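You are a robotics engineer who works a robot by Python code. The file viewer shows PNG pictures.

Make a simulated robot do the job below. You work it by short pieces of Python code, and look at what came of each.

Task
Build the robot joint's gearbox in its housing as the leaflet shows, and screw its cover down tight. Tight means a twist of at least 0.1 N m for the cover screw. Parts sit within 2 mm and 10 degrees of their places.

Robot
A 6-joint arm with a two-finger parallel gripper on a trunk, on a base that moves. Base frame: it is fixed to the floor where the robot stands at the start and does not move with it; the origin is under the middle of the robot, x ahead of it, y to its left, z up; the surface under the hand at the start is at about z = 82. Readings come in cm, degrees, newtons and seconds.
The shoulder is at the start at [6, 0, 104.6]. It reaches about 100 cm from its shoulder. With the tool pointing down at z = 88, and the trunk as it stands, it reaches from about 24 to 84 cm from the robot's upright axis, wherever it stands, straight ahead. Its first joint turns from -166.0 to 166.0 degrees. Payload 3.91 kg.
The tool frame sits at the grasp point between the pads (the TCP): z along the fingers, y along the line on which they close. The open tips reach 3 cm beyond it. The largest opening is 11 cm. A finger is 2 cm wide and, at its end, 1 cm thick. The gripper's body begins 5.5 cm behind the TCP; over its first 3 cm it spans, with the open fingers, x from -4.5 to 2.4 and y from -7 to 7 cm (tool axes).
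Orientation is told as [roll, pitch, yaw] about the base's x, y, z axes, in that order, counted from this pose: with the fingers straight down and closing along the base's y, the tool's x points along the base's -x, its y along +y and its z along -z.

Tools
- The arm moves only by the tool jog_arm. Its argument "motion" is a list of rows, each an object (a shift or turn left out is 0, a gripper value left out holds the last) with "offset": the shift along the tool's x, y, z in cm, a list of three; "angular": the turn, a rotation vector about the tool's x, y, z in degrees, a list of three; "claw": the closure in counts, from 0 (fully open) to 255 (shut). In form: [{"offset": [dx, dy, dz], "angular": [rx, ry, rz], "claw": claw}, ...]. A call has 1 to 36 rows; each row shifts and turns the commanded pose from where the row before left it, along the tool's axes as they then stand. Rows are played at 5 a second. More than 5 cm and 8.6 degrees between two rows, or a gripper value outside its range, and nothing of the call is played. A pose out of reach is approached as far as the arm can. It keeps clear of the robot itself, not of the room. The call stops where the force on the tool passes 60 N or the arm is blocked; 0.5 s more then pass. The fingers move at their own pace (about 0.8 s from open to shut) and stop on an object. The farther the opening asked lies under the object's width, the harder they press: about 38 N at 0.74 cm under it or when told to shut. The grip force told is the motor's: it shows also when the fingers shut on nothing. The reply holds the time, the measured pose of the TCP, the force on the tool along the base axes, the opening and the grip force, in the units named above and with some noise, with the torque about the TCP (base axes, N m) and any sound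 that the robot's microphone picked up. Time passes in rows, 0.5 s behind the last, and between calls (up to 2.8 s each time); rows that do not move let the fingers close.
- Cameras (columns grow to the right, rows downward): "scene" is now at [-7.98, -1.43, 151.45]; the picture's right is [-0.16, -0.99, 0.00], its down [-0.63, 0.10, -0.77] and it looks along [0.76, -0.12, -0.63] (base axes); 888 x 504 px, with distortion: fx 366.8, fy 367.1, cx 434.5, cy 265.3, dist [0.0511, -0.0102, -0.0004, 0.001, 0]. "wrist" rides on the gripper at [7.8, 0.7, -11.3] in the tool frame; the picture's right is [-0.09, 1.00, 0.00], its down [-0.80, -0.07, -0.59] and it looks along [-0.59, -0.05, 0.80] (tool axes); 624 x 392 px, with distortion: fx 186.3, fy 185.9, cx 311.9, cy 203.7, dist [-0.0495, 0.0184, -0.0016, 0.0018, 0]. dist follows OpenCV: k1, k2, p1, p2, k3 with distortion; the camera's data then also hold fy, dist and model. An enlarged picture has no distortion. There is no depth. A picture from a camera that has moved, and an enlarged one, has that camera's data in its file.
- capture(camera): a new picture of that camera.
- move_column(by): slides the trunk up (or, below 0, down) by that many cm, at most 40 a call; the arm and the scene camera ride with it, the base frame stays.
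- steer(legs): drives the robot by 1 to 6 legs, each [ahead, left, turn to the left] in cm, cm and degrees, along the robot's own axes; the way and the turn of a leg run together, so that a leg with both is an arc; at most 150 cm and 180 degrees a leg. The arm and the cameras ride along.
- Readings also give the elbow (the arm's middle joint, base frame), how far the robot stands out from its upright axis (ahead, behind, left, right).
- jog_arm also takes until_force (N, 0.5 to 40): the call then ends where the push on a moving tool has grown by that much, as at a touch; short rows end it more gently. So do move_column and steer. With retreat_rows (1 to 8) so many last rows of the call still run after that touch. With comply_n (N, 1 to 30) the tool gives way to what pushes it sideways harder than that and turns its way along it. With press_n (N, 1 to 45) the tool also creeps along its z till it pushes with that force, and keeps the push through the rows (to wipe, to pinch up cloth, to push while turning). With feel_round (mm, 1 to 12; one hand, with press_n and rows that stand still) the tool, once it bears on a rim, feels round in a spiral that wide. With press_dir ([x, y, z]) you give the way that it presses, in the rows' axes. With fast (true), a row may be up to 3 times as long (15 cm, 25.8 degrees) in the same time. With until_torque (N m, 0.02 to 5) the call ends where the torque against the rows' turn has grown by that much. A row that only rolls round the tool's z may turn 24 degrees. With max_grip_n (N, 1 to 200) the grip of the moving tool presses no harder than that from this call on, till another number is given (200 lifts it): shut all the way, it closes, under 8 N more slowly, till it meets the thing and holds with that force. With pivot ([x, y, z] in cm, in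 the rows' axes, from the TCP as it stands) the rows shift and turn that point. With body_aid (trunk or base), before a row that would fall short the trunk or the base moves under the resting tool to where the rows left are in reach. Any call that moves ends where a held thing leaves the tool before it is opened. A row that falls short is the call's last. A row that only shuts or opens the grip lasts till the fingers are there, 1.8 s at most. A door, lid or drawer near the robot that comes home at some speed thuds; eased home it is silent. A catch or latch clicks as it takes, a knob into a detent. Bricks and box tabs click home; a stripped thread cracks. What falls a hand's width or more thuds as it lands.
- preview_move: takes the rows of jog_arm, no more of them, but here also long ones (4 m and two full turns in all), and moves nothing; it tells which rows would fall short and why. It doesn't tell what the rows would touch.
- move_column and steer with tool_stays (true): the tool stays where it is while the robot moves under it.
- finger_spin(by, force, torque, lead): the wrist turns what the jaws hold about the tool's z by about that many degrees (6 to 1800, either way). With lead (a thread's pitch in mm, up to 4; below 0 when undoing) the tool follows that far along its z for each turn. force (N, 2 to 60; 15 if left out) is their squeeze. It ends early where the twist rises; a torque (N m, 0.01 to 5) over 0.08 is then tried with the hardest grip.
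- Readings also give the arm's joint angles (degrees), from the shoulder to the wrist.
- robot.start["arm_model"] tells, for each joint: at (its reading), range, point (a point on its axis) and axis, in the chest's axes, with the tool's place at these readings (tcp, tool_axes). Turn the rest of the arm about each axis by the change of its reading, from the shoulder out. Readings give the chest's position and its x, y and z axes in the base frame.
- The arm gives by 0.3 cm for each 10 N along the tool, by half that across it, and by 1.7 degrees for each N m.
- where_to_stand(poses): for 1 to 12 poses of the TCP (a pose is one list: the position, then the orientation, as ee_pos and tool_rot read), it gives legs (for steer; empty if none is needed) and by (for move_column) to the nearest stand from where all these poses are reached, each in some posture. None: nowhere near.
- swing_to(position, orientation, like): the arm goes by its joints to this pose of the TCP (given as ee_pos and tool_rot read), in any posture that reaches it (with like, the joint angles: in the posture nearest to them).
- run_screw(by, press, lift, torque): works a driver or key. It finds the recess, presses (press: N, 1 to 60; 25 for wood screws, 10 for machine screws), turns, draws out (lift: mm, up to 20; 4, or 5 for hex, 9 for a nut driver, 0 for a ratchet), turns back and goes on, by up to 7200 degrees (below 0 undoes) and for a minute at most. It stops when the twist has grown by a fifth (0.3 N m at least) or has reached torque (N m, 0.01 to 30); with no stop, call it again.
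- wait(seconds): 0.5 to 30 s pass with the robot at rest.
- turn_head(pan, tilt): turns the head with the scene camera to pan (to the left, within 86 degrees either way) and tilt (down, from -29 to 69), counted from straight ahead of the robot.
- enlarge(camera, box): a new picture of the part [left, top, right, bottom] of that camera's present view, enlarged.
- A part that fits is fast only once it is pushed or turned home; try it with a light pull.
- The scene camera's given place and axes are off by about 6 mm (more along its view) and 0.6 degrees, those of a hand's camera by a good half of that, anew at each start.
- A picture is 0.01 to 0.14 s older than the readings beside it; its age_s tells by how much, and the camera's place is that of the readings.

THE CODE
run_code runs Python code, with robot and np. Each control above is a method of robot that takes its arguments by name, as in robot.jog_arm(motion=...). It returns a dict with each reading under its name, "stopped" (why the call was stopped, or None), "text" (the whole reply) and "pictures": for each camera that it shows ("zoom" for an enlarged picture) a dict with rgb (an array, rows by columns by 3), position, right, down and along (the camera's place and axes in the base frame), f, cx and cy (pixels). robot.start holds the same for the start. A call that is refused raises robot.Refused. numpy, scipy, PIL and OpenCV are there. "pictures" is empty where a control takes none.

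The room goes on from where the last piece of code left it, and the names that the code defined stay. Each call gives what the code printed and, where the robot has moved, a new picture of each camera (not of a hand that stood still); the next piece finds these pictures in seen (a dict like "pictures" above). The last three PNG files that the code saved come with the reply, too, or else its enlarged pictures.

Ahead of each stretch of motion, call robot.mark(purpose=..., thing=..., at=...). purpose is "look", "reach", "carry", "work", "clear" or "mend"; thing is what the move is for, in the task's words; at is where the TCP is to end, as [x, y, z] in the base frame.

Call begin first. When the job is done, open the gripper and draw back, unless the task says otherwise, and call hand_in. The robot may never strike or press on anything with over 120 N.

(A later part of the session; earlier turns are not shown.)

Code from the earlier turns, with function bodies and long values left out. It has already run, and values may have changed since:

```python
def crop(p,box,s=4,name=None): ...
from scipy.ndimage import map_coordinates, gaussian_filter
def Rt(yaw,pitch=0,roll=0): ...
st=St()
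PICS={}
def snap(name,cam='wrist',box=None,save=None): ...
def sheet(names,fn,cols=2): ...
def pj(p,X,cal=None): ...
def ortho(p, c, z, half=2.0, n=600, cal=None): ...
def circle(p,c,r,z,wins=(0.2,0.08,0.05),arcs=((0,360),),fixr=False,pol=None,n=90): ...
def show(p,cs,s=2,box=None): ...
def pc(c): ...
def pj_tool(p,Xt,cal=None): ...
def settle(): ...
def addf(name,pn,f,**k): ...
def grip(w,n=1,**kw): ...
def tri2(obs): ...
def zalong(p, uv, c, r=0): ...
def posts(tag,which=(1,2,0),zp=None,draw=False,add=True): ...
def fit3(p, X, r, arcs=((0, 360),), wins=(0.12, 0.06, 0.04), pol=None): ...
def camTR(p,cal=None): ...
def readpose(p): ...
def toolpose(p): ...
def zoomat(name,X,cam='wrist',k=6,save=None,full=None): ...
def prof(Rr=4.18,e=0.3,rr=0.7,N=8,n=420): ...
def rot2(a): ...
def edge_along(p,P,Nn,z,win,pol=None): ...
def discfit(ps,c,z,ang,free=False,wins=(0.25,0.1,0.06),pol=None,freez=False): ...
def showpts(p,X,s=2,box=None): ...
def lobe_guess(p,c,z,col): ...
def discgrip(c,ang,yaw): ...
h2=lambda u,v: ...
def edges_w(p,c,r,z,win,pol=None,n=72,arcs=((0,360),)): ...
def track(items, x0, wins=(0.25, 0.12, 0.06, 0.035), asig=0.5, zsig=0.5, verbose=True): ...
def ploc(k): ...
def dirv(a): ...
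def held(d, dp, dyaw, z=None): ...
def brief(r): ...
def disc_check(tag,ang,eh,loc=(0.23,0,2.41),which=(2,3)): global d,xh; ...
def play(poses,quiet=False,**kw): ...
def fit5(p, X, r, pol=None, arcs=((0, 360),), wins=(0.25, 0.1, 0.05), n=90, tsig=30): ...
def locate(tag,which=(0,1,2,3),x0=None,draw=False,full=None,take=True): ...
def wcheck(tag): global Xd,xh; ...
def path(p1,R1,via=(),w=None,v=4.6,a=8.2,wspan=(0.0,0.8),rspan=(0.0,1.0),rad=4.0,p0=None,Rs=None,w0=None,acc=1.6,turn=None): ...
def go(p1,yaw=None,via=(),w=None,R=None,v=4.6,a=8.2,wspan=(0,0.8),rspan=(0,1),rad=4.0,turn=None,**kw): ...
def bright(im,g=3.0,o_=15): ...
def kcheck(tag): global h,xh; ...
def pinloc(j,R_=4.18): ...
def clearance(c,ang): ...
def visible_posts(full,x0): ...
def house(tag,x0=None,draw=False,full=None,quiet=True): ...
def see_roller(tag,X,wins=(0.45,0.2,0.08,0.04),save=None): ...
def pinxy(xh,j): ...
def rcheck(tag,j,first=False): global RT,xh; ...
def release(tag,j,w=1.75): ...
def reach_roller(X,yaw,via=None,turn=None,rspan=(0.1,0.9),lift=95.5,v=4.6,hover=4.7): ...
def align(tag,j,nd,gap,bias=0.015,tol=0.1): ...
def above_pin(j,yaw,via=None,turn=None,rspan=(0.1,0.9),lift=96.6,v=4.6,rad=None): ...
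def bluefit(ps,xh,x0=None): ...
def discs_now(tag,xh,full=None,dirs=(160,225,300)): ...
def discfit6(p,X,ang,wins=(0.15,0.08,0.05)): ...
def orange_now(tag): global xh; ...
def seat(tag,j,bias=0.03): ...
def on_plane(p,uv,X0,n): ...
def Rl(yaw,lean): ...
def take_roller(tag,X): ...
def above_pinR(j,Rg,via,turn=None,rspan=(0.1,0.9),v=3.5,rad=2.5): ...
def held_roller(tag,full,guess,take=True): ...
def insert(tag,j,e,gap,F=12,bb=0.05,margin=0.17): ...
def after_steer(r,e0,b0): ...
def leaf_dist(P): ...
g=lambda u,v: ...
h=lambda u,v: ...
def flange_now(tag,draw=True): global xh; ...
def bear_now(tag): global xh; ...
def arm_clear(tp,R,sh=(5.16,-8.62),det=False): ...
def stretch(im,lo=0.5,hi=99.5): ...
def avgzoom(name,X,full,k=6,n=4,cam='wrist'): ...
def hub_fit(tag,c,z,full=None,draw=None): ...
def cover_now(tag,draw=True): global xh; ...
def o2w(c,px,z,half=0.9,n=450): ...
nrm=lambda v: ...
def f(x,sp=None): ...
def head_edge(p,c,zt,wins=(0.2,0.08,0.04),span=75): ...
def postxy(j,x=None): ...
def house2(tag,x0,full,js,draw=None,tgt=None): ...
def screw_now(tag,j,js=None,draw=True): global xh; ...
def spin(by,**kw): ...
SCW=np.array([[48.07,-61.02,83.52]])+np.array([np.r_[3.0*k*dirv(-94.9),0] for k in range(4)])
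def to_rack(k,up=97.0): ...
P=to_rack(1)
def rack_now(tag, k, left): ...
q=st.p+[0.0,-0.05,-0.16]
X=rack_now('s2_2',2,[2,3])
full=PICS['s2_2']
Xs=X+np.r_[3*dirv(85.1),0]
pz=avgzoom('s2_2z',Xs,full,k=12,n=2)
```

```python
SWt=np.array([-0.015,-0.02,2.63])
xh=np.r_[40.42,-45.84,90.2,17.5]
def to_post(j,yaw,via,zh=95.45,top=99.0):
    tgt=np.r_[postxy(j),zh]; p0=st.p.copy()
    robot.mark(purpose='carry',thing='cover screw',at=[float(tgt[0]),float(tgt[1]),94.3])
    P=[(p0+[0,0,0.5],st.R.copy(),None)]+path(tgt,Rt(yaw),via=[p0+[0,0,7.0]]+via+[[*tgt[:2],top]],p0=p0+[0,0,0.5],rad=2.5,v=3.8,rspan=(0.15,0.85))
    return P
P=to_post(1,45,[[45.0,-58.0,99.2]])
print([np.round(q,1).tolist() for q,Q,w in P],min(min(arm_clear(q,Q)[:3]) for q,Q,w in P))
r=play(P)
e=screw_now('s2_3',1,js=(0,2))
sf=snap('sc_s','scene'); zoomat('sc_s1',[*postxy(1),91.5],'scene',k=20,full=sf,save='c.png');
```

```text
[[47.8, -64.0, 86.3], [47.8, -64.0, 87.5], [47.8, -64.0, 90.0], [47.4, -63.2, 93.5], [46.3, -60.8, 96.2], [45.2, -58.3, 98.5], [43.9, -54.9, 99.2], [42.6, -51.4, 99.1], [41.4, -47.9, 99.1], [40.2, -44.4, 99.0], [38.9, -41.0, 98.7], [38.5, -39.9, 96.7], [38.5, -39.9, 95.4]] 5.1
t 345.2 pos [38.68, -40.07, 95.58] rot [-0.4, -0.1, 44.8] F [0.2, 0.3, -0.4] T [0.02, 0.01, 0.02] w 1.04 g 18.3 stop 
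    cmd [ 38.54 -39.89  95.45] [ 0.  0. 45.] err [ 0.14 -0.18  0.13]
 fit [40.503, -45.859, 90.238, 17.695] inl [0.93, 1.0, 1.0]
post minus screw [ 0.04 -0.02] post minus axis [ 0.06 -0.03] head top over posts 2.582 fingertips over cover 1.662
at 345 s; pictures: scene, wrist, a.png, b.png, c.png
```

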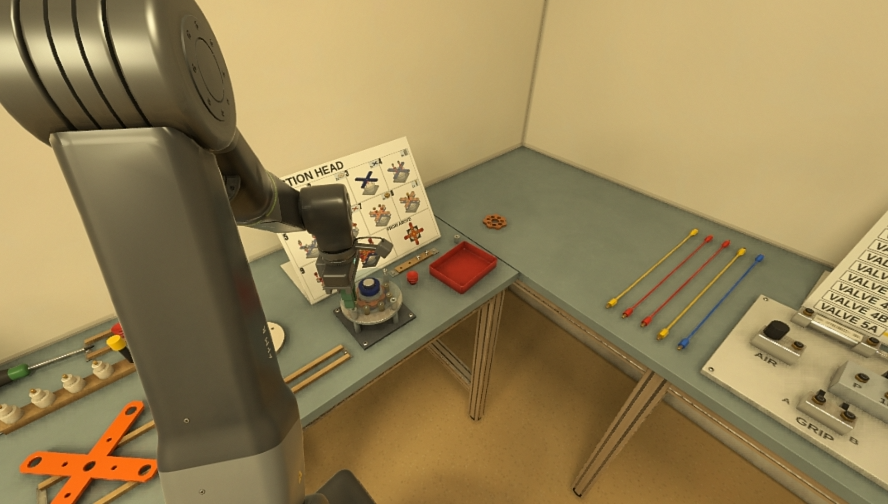

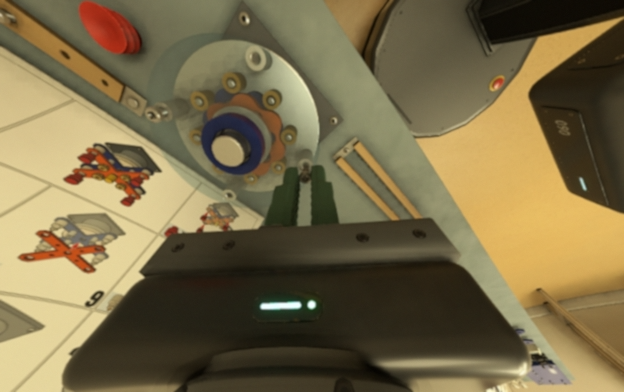

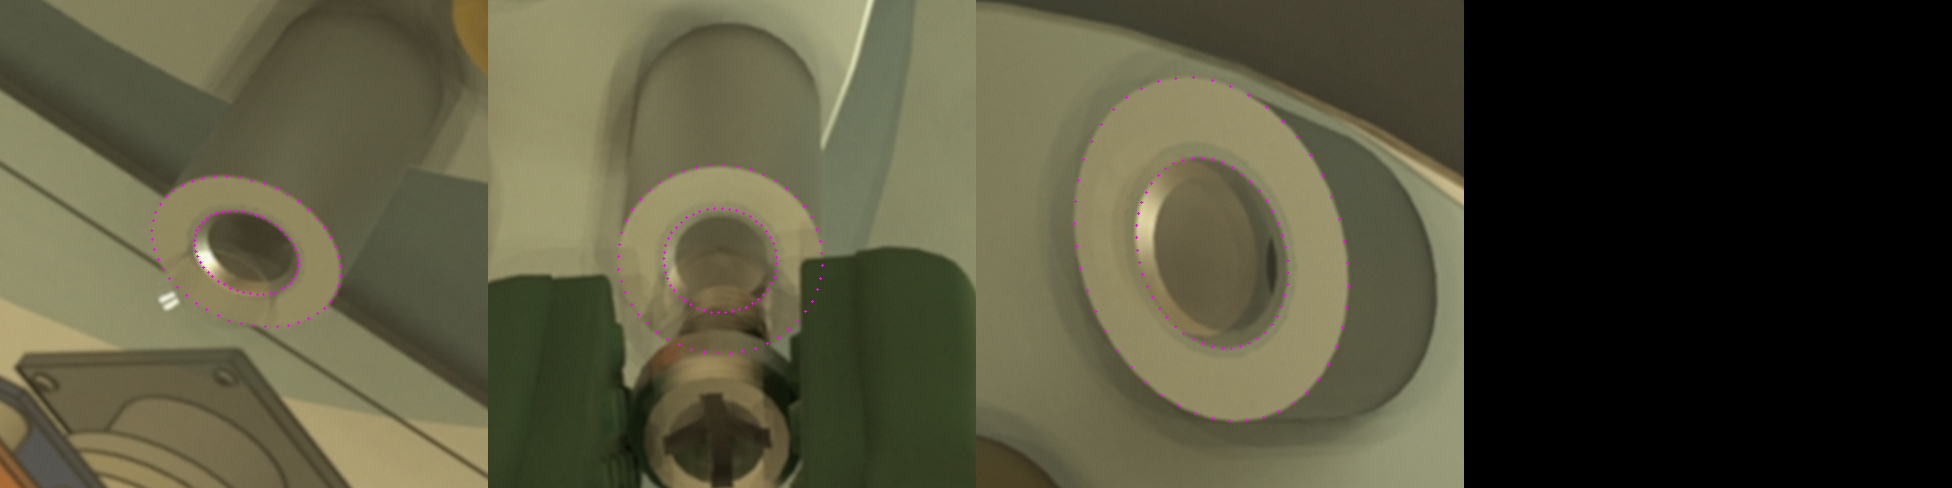

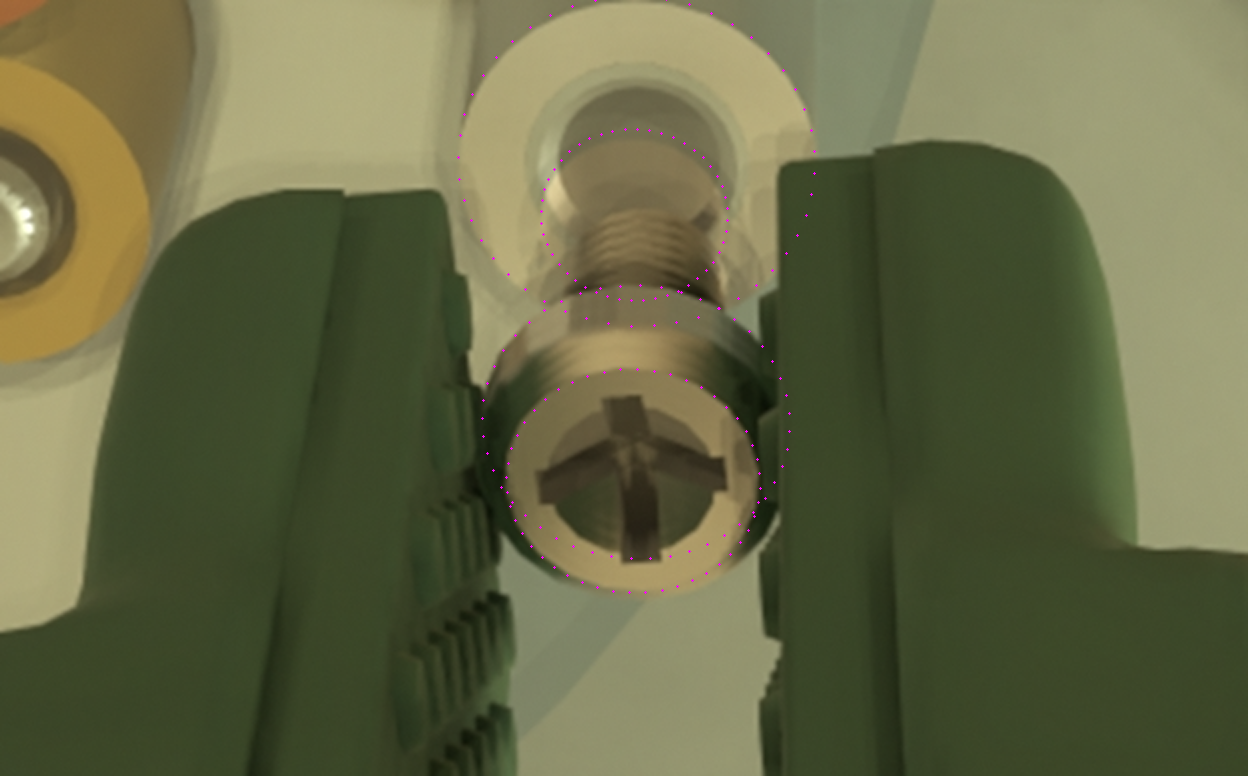

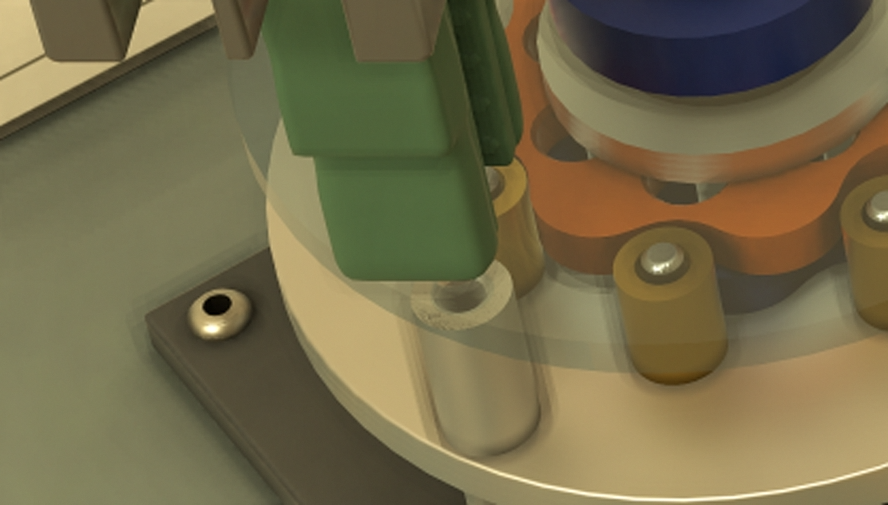

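```python
r=go(st.p+[0.02,-0.01,-0.42],v=0.25,until_force=3)
e=screw_now('s2_4',1,js=(0,2))
```

```text
t 345.9 pos [38.74, -40.03, 95.04] rot [-0.4, -0.1, 44.8] F [0.8, -0.4, 0.6] T [-0.02, -0.04, 0.01] w 1.04 g 18.4 stop 
    cmd [ 38.56 -39.9   95.03] [ 0.  0. 45.] err [ 0.18 -0.13  0.01]
 fit [40.478, -45.908, 90.197, 17.734] inl [0.94, 1.0, 1.0]
post minus screw [-0.01 -0.06] post minus axis [ 0.01 -0.07] head top over posts 2.203 fingertips over cover 1.283
at 346 s; pictures: scene, wrist, a.png, b.png
```

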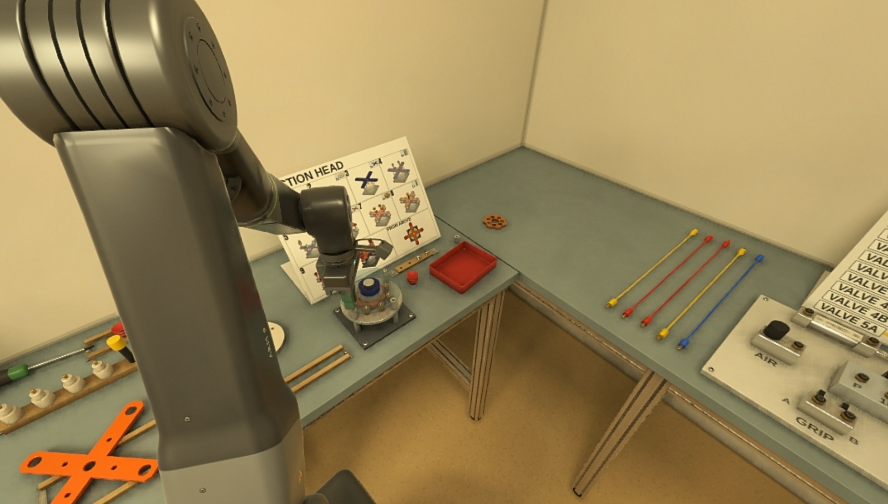

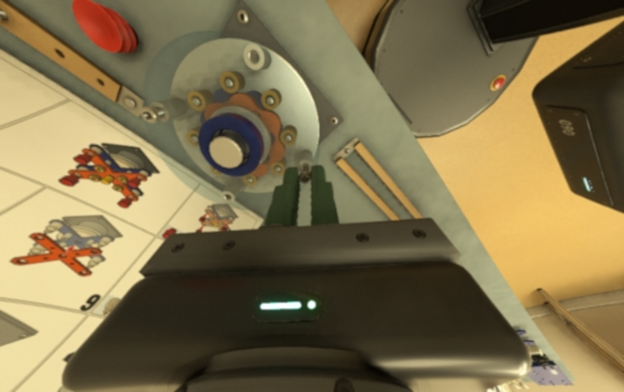

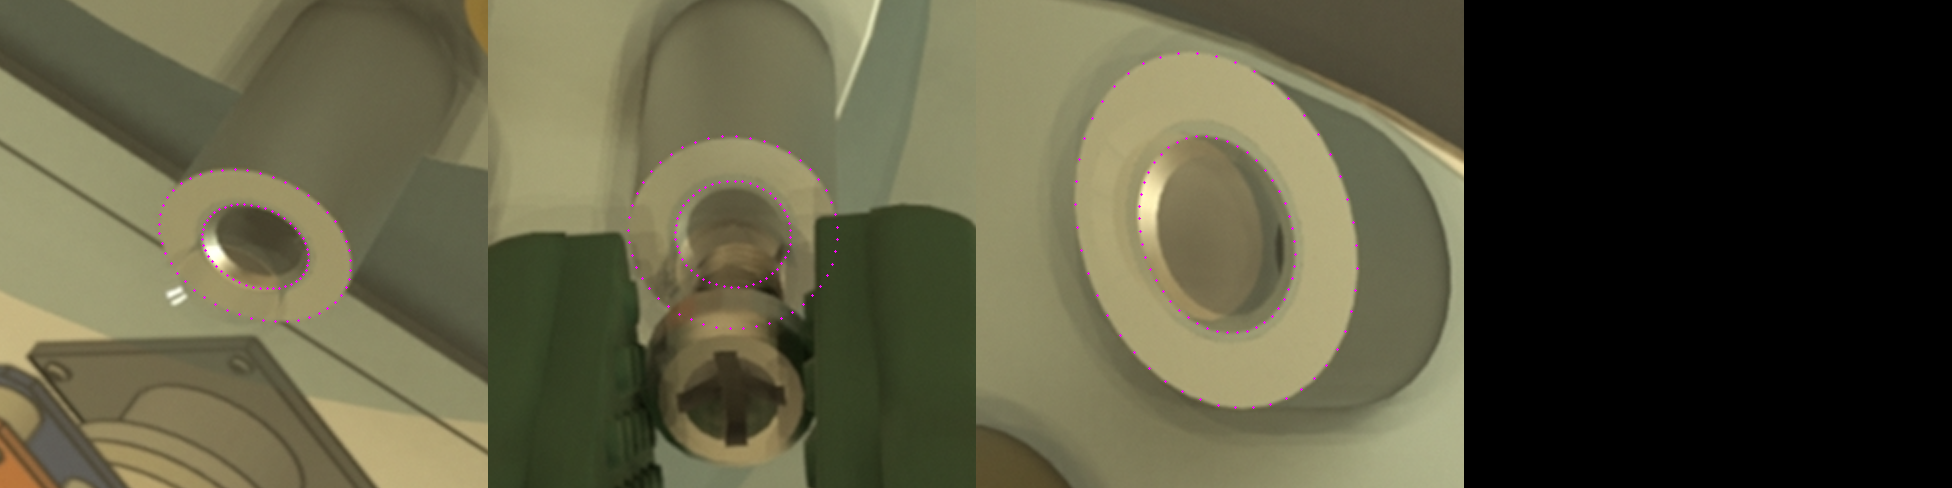

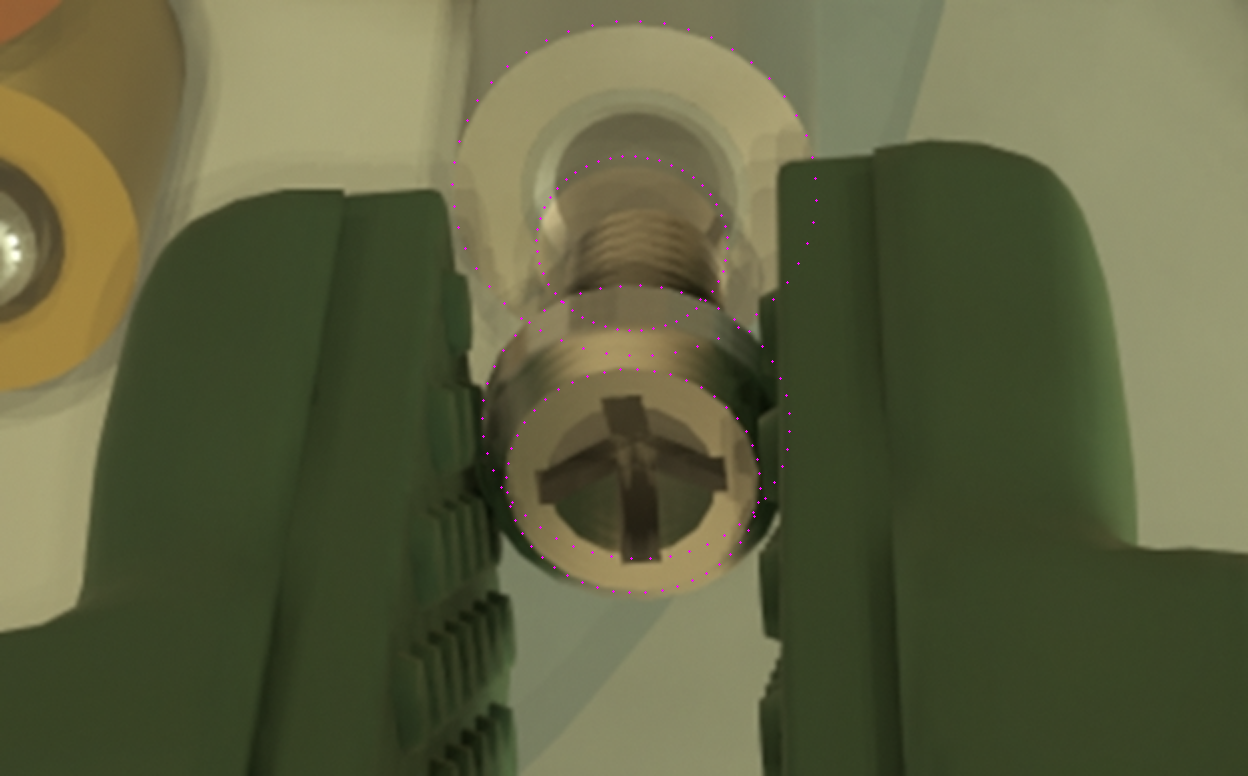

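```python
p0=st.p.copy()
r=go(p0+[0.0,-0.04,-1.0],via=[p0+[0.0,-0.04,-0.12]],rad=0.05,v=0.15,until_force=3)
e=screw_now('s2_5',1,js=(0,2))
```

```text
t 347.6 pos [38.72, -39.99, 94.4] rot [-0.3, -0.1, 44.8] F [-0.4, 1.6, -1.1] T [0.06, -0.01, -0.01] w 1.04 g 17.8 stop stopped in row 6: the force on the tool changed by as much as was asked; the commanded pose now lies on the row's line, as far along as the tool got
    cmd [ 38.56 -39.94  94.4 ] [ 0.  0. 45.] err [ 0.16 -0.05  0.  ]
 fit [40.472, -45.905, 90.258, 17.738] inl [0.89, 1.0]
post minus screw [-0.02 -0.02] post minus axis [ 0.01 -0.02] head top over posts 1.512 fingertips over cover 0.592
at 348 s; pictures: scene, wrist, a.png, b.png
```

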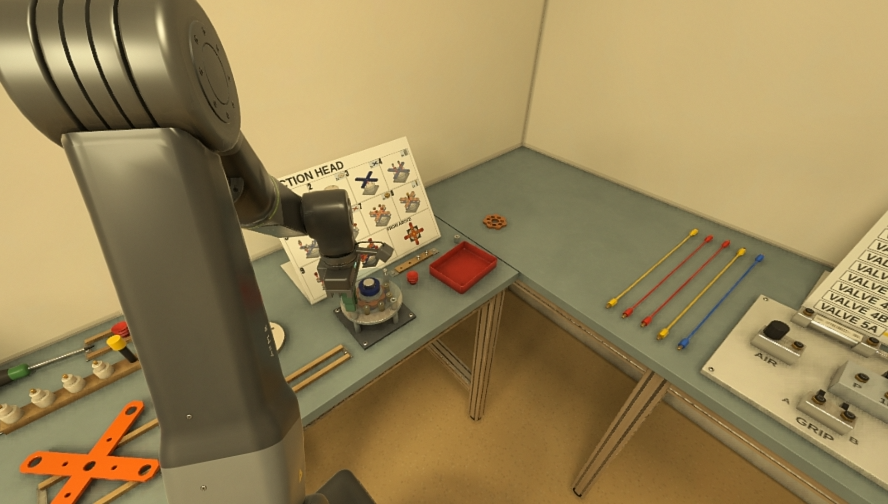

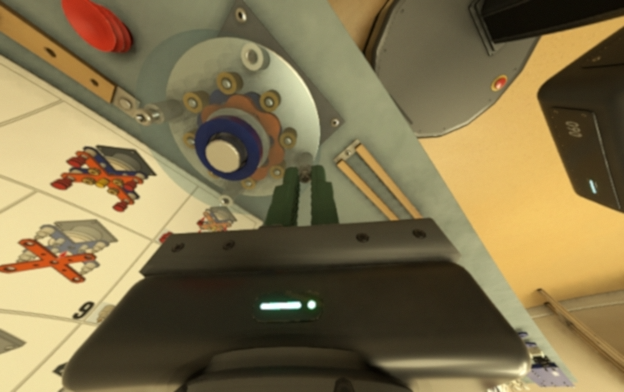

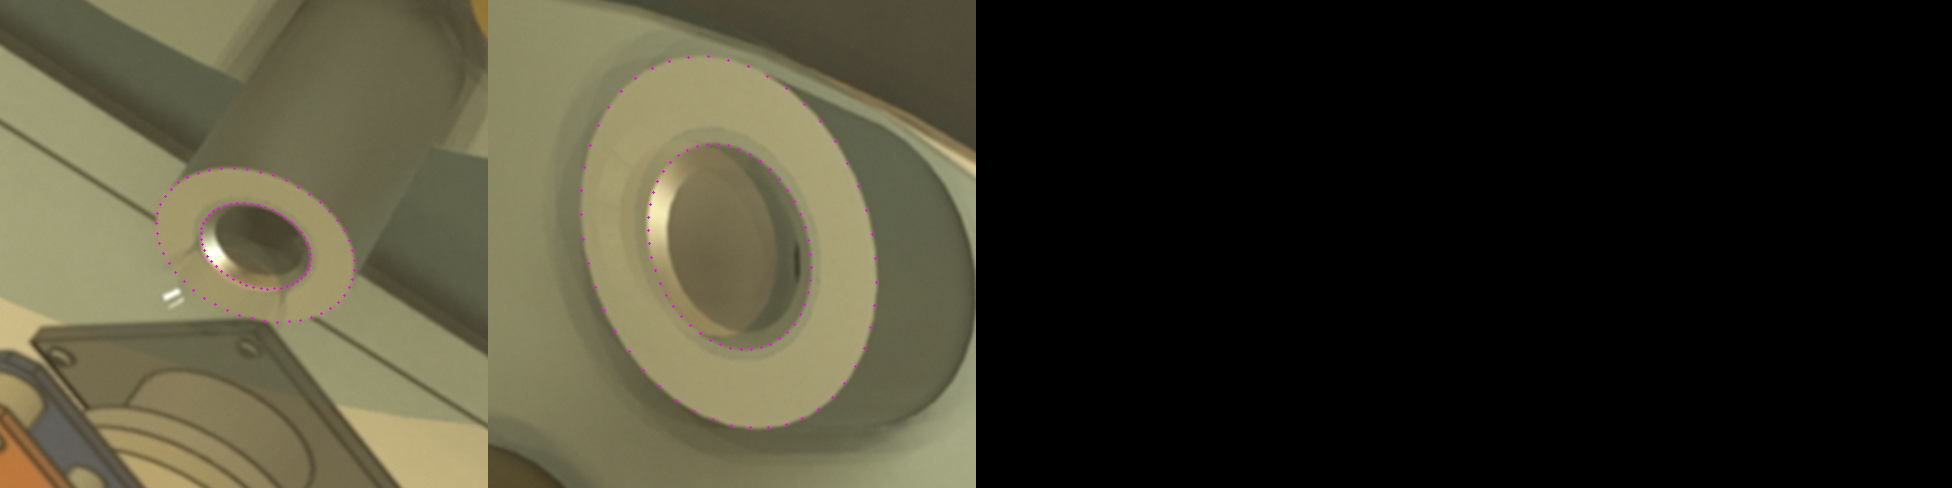

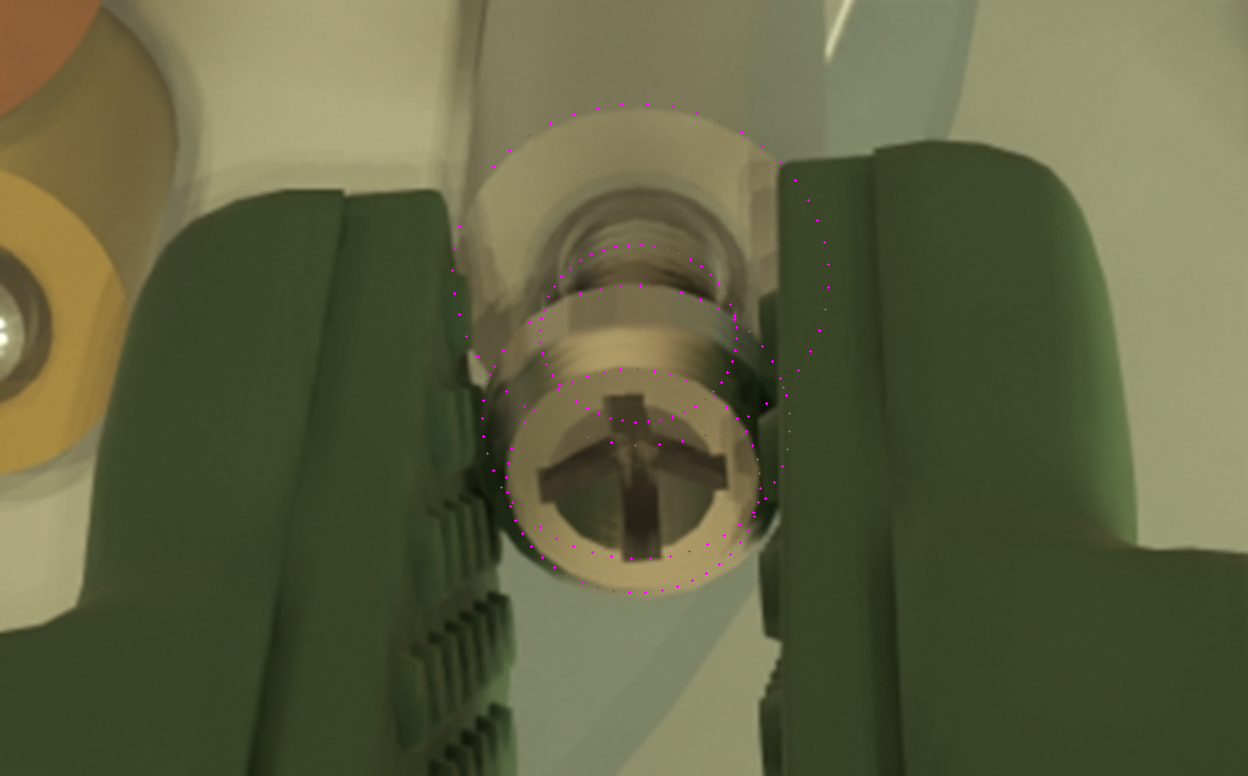

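```python
def spin(by,**kw):
    p0=st.p.copy(); e0=np.array(st.r['ee_pos'],float)
    r=robot.finger_spin(by=by,**kw)
    import re
    rolled=float(re.search(r'fingers rolled: (-?[\d.]+)',r['text']).group(1))
    st.r=r; st.p=p0-[0,0,kw.get('lead',0)*0.1*rolled/360]; st.R=Rt(r['tool_rot'][2]); st.w=r['width']
    brief(r); print('   cmd',st.p,'err',np.array(r['ee_pos'])-st.p); return r
robot.mark(purpose='work',thing='cover screw',at=[float(st.p[0]),float(st.p[1]),float(st.p[2]-0.55)])
r=spin(1800,lead=0.9,force=15,torque=0.18)
full=snap('s2_6'); hd=st.p+st.R@SWt
pz=avgzoom('s2_6z',[*hd[:2],hd[2]-0.5],full,k=12,n=2); show(pz,[(*hd[:2],hd[2],0.44)],2).save('b.png')
sf=snap('sc_s','scene'); zoomat('sc_s1',[*postxy(1),91.0],'scene',k=20,full=sf,save='c.png');
```

```text
t 414.8 pos [38.67, -40.09, 94.12] rot [-0.5, 0.3, 174.5] F [-0.2, 0.6, -0.5] T [0.02, -0.01, 0.0] w 1.82 g 0.1 stop 
    mean force: [0.0, 0.2, -0.35] | fingers rolled: 1310.0 | strokes: 8
   cmd [ 38.56 -39.94  94.07] err [ 0.11 -0.15  0.05]
at 415 s; pictures: scene, wrist, b.png, c.png
```

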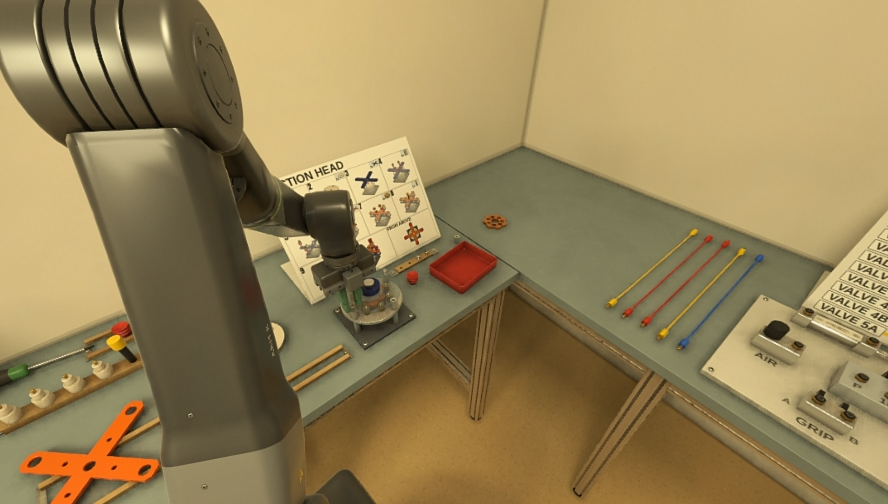

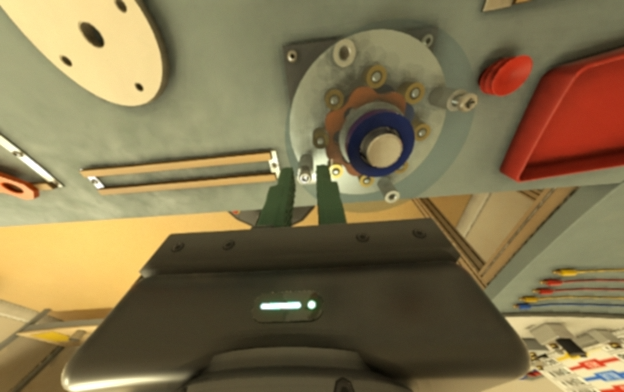

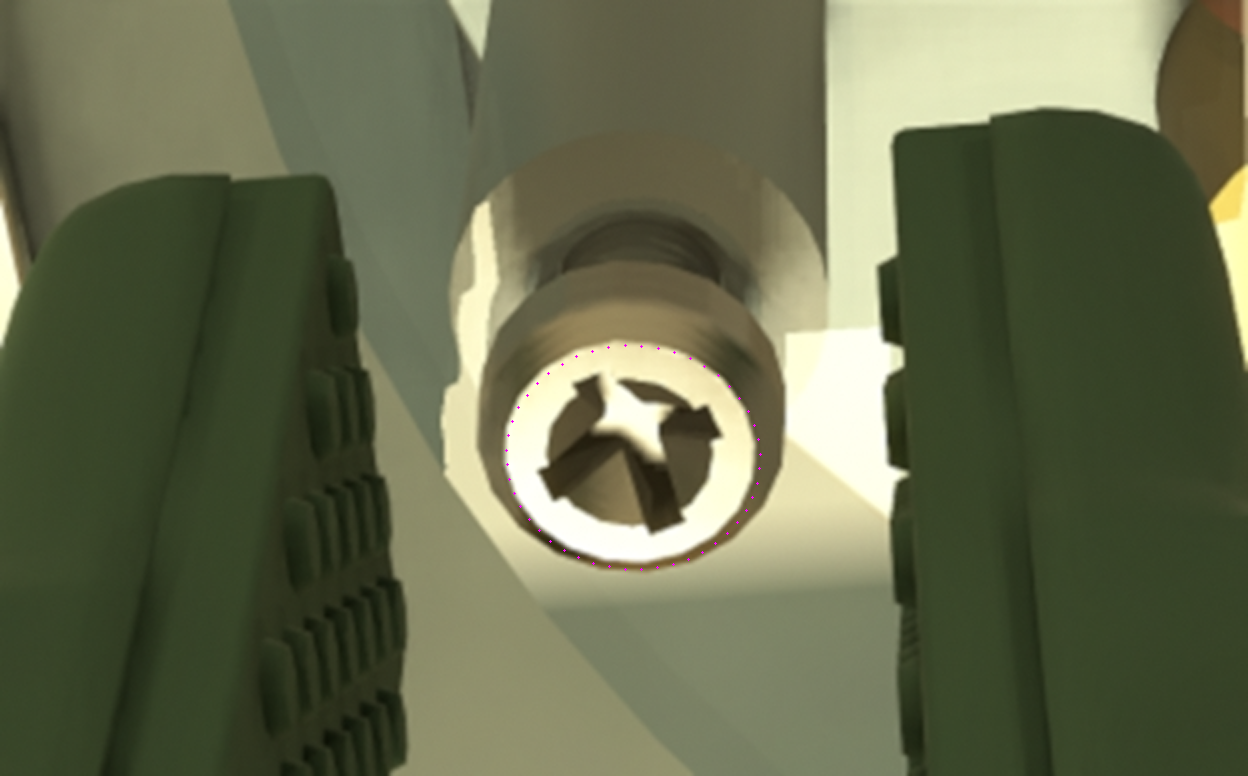

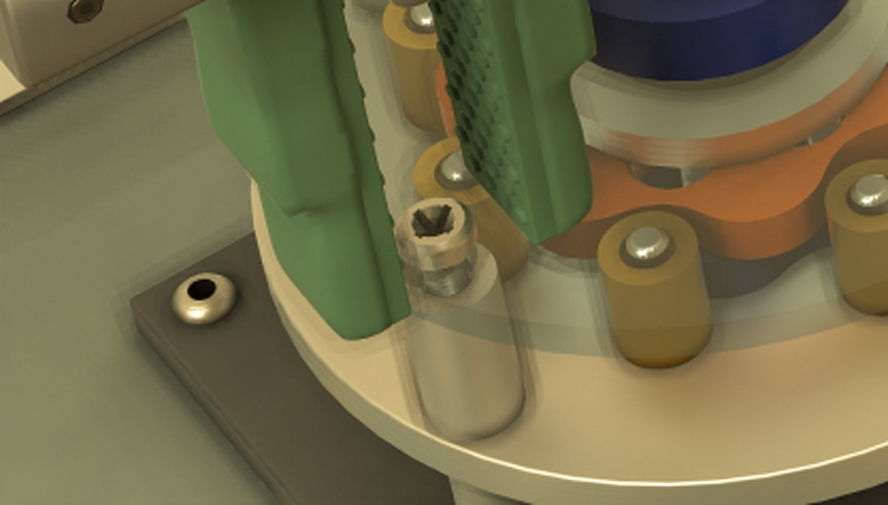

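```python
print(r['text'])
def head_height(tag,j,js,full=None,h0=1.15):
    global xh
    full=full or snap(tag)
    xh=house2(tag,xh,full,js,'a.png')
    c=postxy(j); pz=avgzoom(tag+'z',[*c,xh[2]+0.6],full,k=12,n=2); o_,_=camTR(pz); d=c-o_[:2]; az=np.degrees(np.arctan2(d[1],d[0]))
    kp=circle(pz,c,0.702,xh[2],wins=(0.1,0.05),arcs=((az+130,az+230),),fixr=True); 
    best=None
    for h in np.arange(0.85,1.6,0.01):
        a=np.linspace(0,2*np.pi,60,endpoint=False); sc_=[]
        if '_g' not in pz: pz['_g']=gaussian_filter(pz['rgb'].astype(float),(0.8,0.8,0))
        I=[]
        for rr in (0.42,0.46):
            uv=pj(pz,np.c_[kp['c'][0]+rr*np.cos(a),kp['c'][1]+rr*np.sin(a),np.full(60,xh[2]+h)]); I.append(map_coordinates(pz['_g'].mean(2),[uv[:,1],uv[:,0]],order=1))
        s=np.abs(I[0]-I[1]).mean()
        if best is None or s>best[0]: best=(s,h)
    h=best[1]
    print('post seen minus model',kp['c']-c,'| post minus axis',kp['c']-st.p[:2],'| head top over post %.2f'%h,'| fingertips over cover %.2f'%(st.p[2]-3.05-xh[2]-0.5))
    show(pz,[kp,(*kp['c'],xh[2]+h,0.44),(*kp['c'],xh[2]+h-0.42,0.545)],2).save('b.png'); return h
h=head_height('s2_6',1,(0,2),full=PICS['s2_6'])
```

```text
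time_s: 414.8
ee_pos: [38.67, -40.09, 94.12]
tool_rot: [-0.5, 0.3, 174.5]
ft_force: [-0.2, 0.6, -0.5]
mean force: [0.0, 0.2, -0.35]
torque: [0.02, -0.01, 0.0]
width: 1.82
gripper_force: 0.1
joint angles: [35.2, 36.2, 0.0, 94.8, 0.7, 48.9, 150.0]
elbow: [22.46, -21.23, 142.54]
trunk travel left (down, up): [-46.1, 7.9]
robot x, y, heading: [-0.84, -8.59, -0.2]
stands out: [49.6, 28.0, 28.0, 37.2]
chest position: [-0.55, -8.93, 104.64]
chest axes: [[1.0, 0.0001, -0.0008], [-0.0001, 1.0, 0.001], [0.0008, -0.001, 1.0]]
head pan, tilt: [-45.0, 41.9]
fingers rolled: 1310.0
strokes: 8
 fit [40.375, -45.829, 90.247, 17.763] inl [0.97, 1.0]
post seen minus model [ 0.05 -0.02] | post minus axis [-0.04  0.04] | head top over post 1.11 | fingertips over cover 0.28
at 415 s; pictures: a.png, b.png
```

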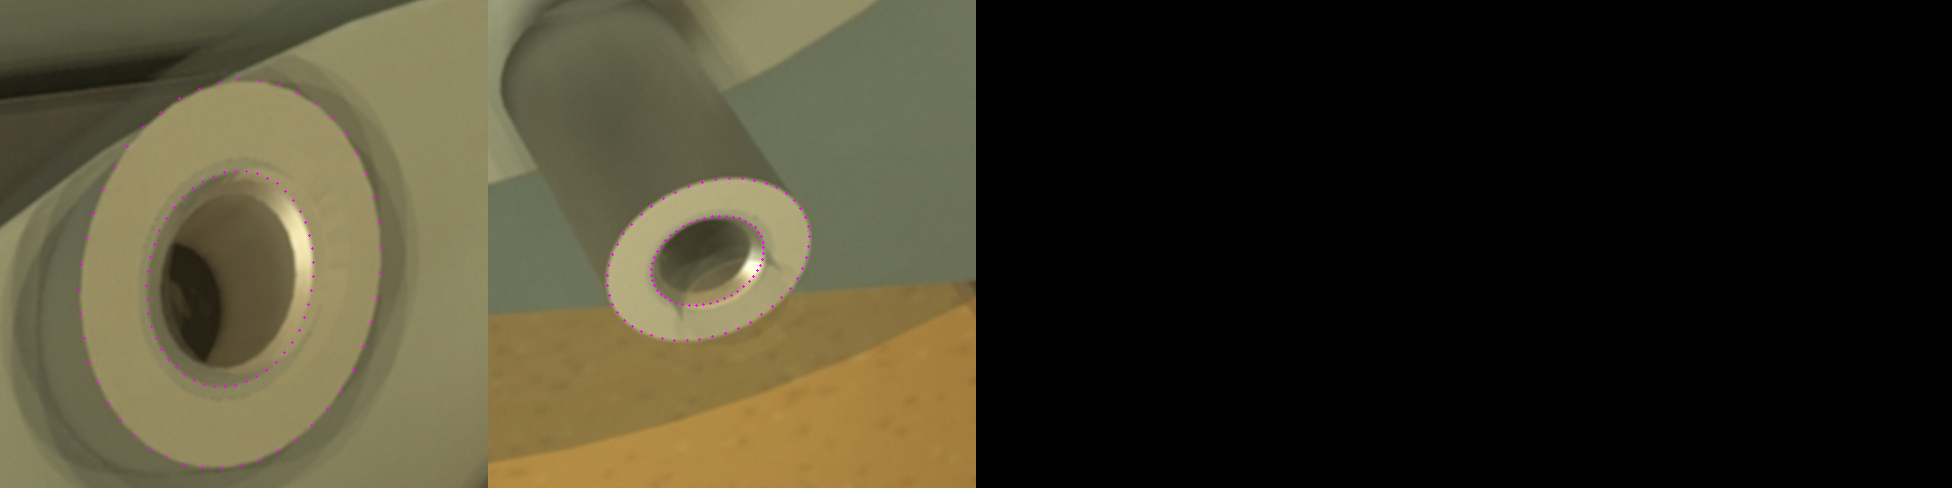

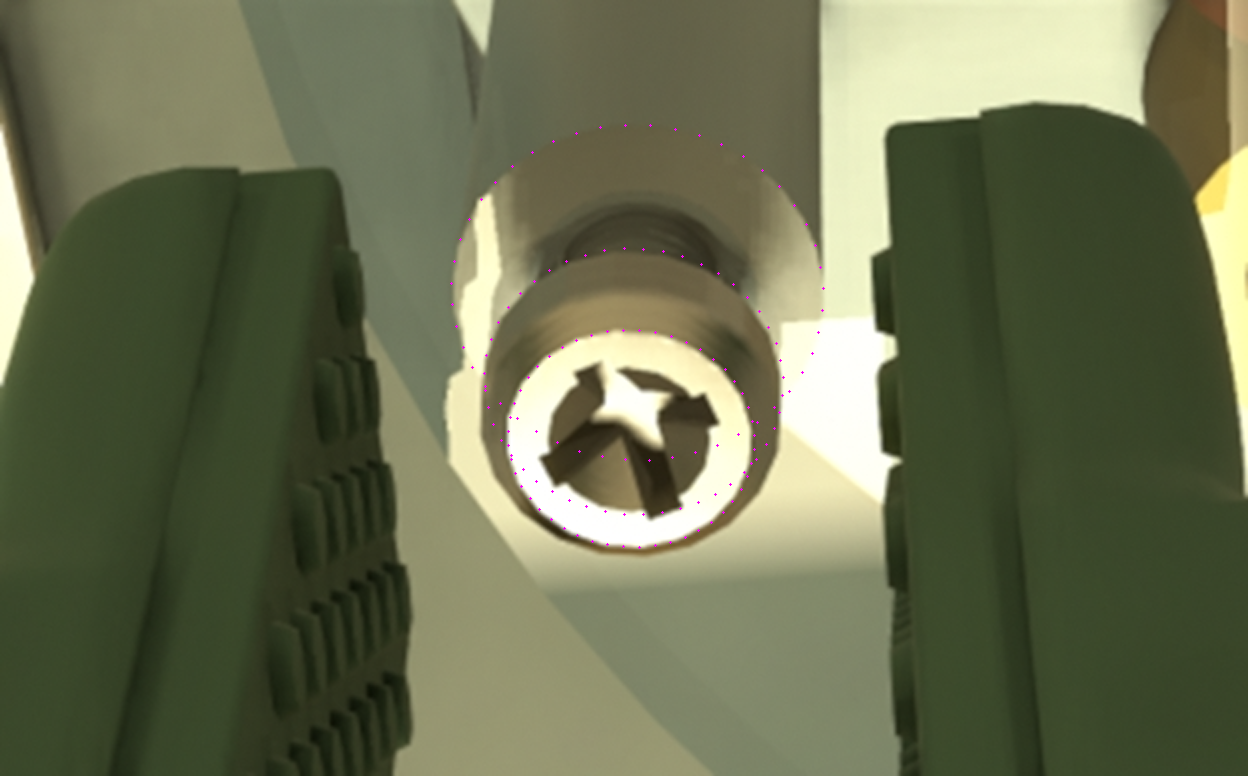

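```python
r=spin(1300,lead=0.8,force=15,torque=0.18)
print(r['text'])
full=snap('s2_7'); js=[j for j in visible_posts(full,xh) if j in (0,2)]; print(js)
sf=snap('sc_s','scene'); zoomat('sc_s1',[*postxy(1),91.0],'scene',k=20,full=sf,save='c.png');
h=head_height('s2_7',1,js,full=full)
```

```text
t 472.6 pos [38.72, -40.11, 94.13] rot [0.0, 0.9, -50.1] F [0.0, 0.2, -0.3] T [-0.02, 0.0, 0.0] w 1.71 g 0.1 stop it turns too hard, or the strokes slip, at about 0.13 N m
    mean force: [-0.11, 0.2, -0.36] | fingers rolled: 553.0 | strokes: 7 | stopped: it turns too hard, or the strokes slip, at about 0.13 N m
   cmd [ 38.56 -39.94  93.95] err [ 0.16 -0.17  0.18]
time_s: 472.6
ee_pos: [38.72, -40.11, 94.13]
tool_rot: [0.0, 0.9, -50.1]
ft_force: [0.0, 0.2, -0.3]
mean force: [-0.11, 0.2, -0.36]
torque: [-0.02, 0.0, 0.0]
width: 1.71
gripper_force: 0.1
joint angles: [35.1, 36.5, 0.0, 94.3, 0.4, 50.0, 14.8]
elbow: [23.05, -21.06, 142.1]
trunk travel left (down, up): [-46.1, 7.9]
robot x, y, heading: [-0.83, -8.59, -0.2]
stands out: [49.3, 28.0, 28.0, 36.9]
chest position: [-0.55, -8.93, 104.64]
chest axes: [[1.0, 0.0001, -0.0008], [-0.0001, 1.0, 0.001], [0.0008, -0.001, 1.0]]
head pan, tilt: [-45.0, 41.9]
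fingers rolled: 553.0
strokes: 7
stopped: it turns too hard, or the strokes slip, at about 0.13 N m
[2]
 fit [40.481, -45.807, 90.217, 17.763] inl [1.0]
post seen minus model [-0.02 -0.06] | post minus axis [-0.    0.01] | head top over post 0.95 | fingertips over cover 0.18
at 473 s; pictures: scene, wrist, c.png, a.png, b.png
```

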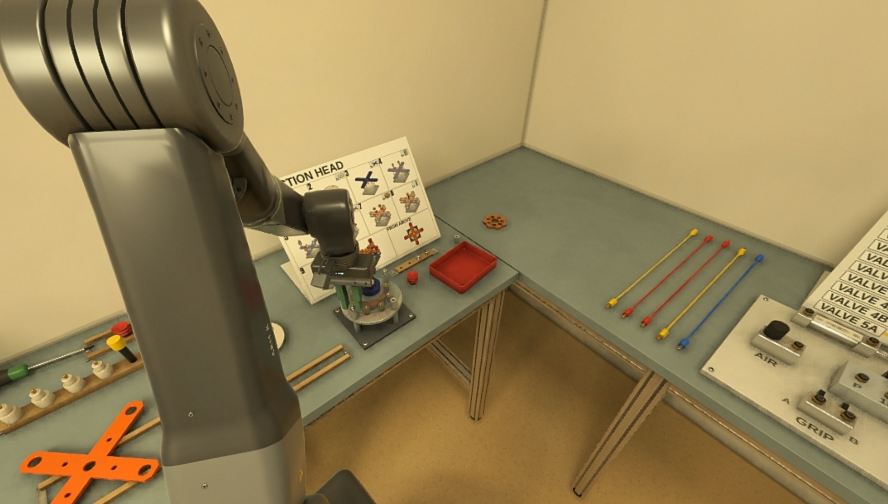

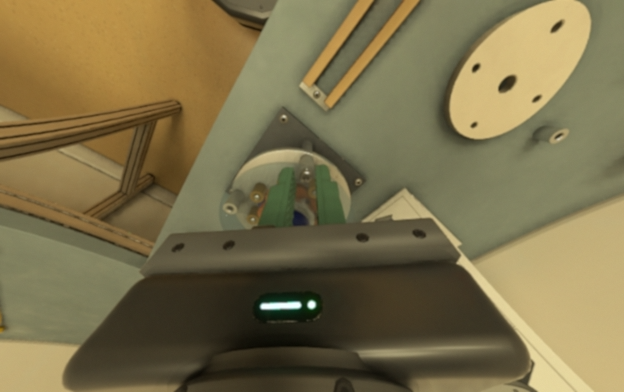

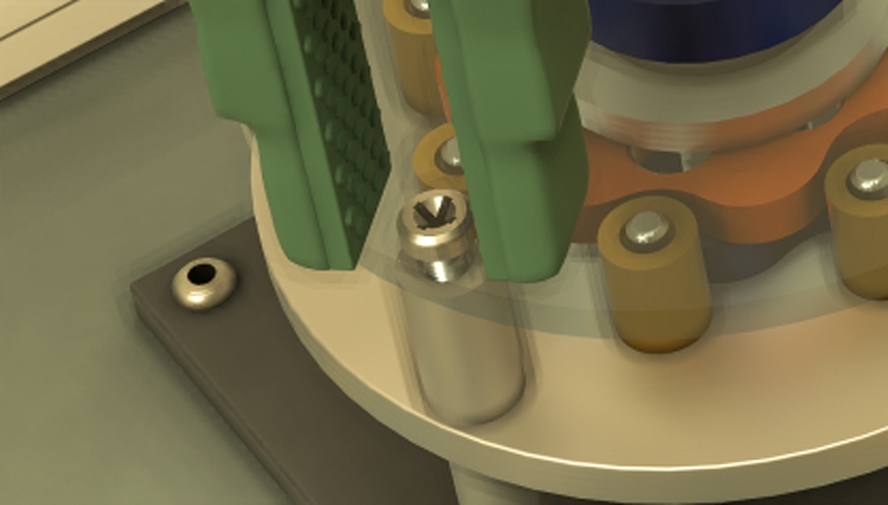

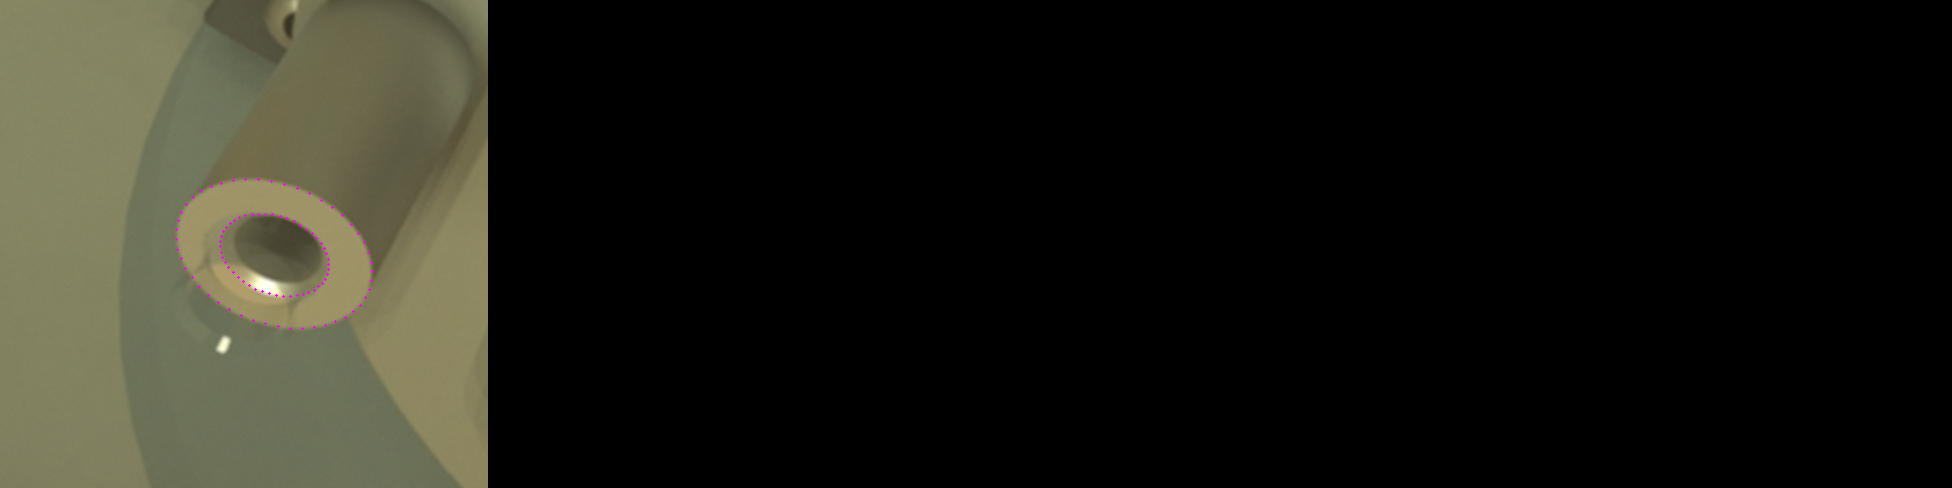

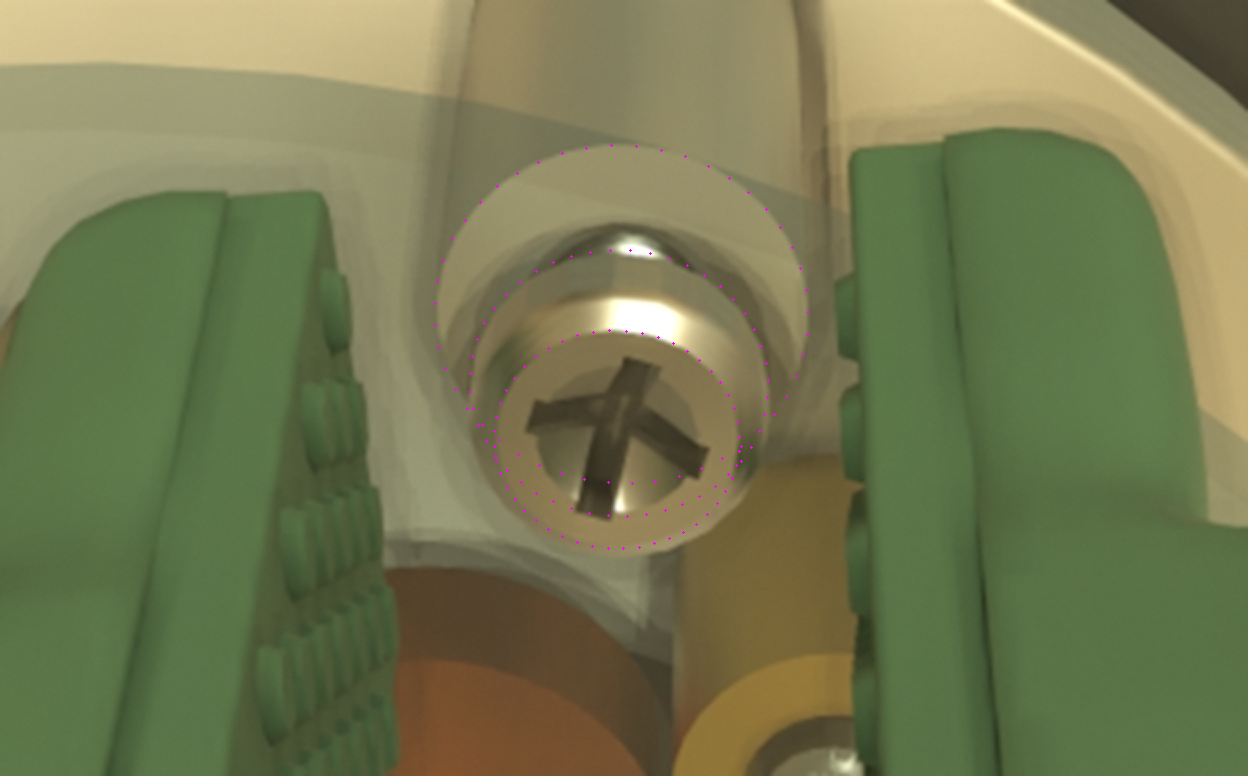

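```python
full=PICS['s2_7']
p=avgzoom('s2_7_P2',np.r_[postxy(2),xh[2]],full,k=12,n=4)
kp=circle(p,postxy(2),0.702,xh[2],wins=(0.15,0.06,0.04),pol=(-1,-1,-1)); print(kp['c']-postxy(2),kp['r'],kp['inl'])
im=stretch(ortho(p,kp['c'],xh[2],0.9,720),2,98); im2=stretch(ortho(p,kp['c'],xh[2]+0.42,0.9,720),2,98)
sheet([im,im2],'a.png',2)
T=[]
for i in range(8):
    q=robot.capture(camera='wrist'); T.append(q.get('torque'))
print(T); print(q['text'])
sf=snap('sc_s','scene'); ims=[]
for j in (0,2,3):
    pz=avgzoom('sc_P%d'%j,np.r_[postxy(j),xh[2]+0.3],sf,k=30,n=2,cam='scene'); ims.append(crop(pz,(294,102,594,402),2))
sheet(ims,'b.png',3)
```

```text
[ 0.   -0.01] 0.701809714276254 1.0
[None, None, None, None, None, None, None, None]
taken
at 473 s; pictures: a.png, b.png
```

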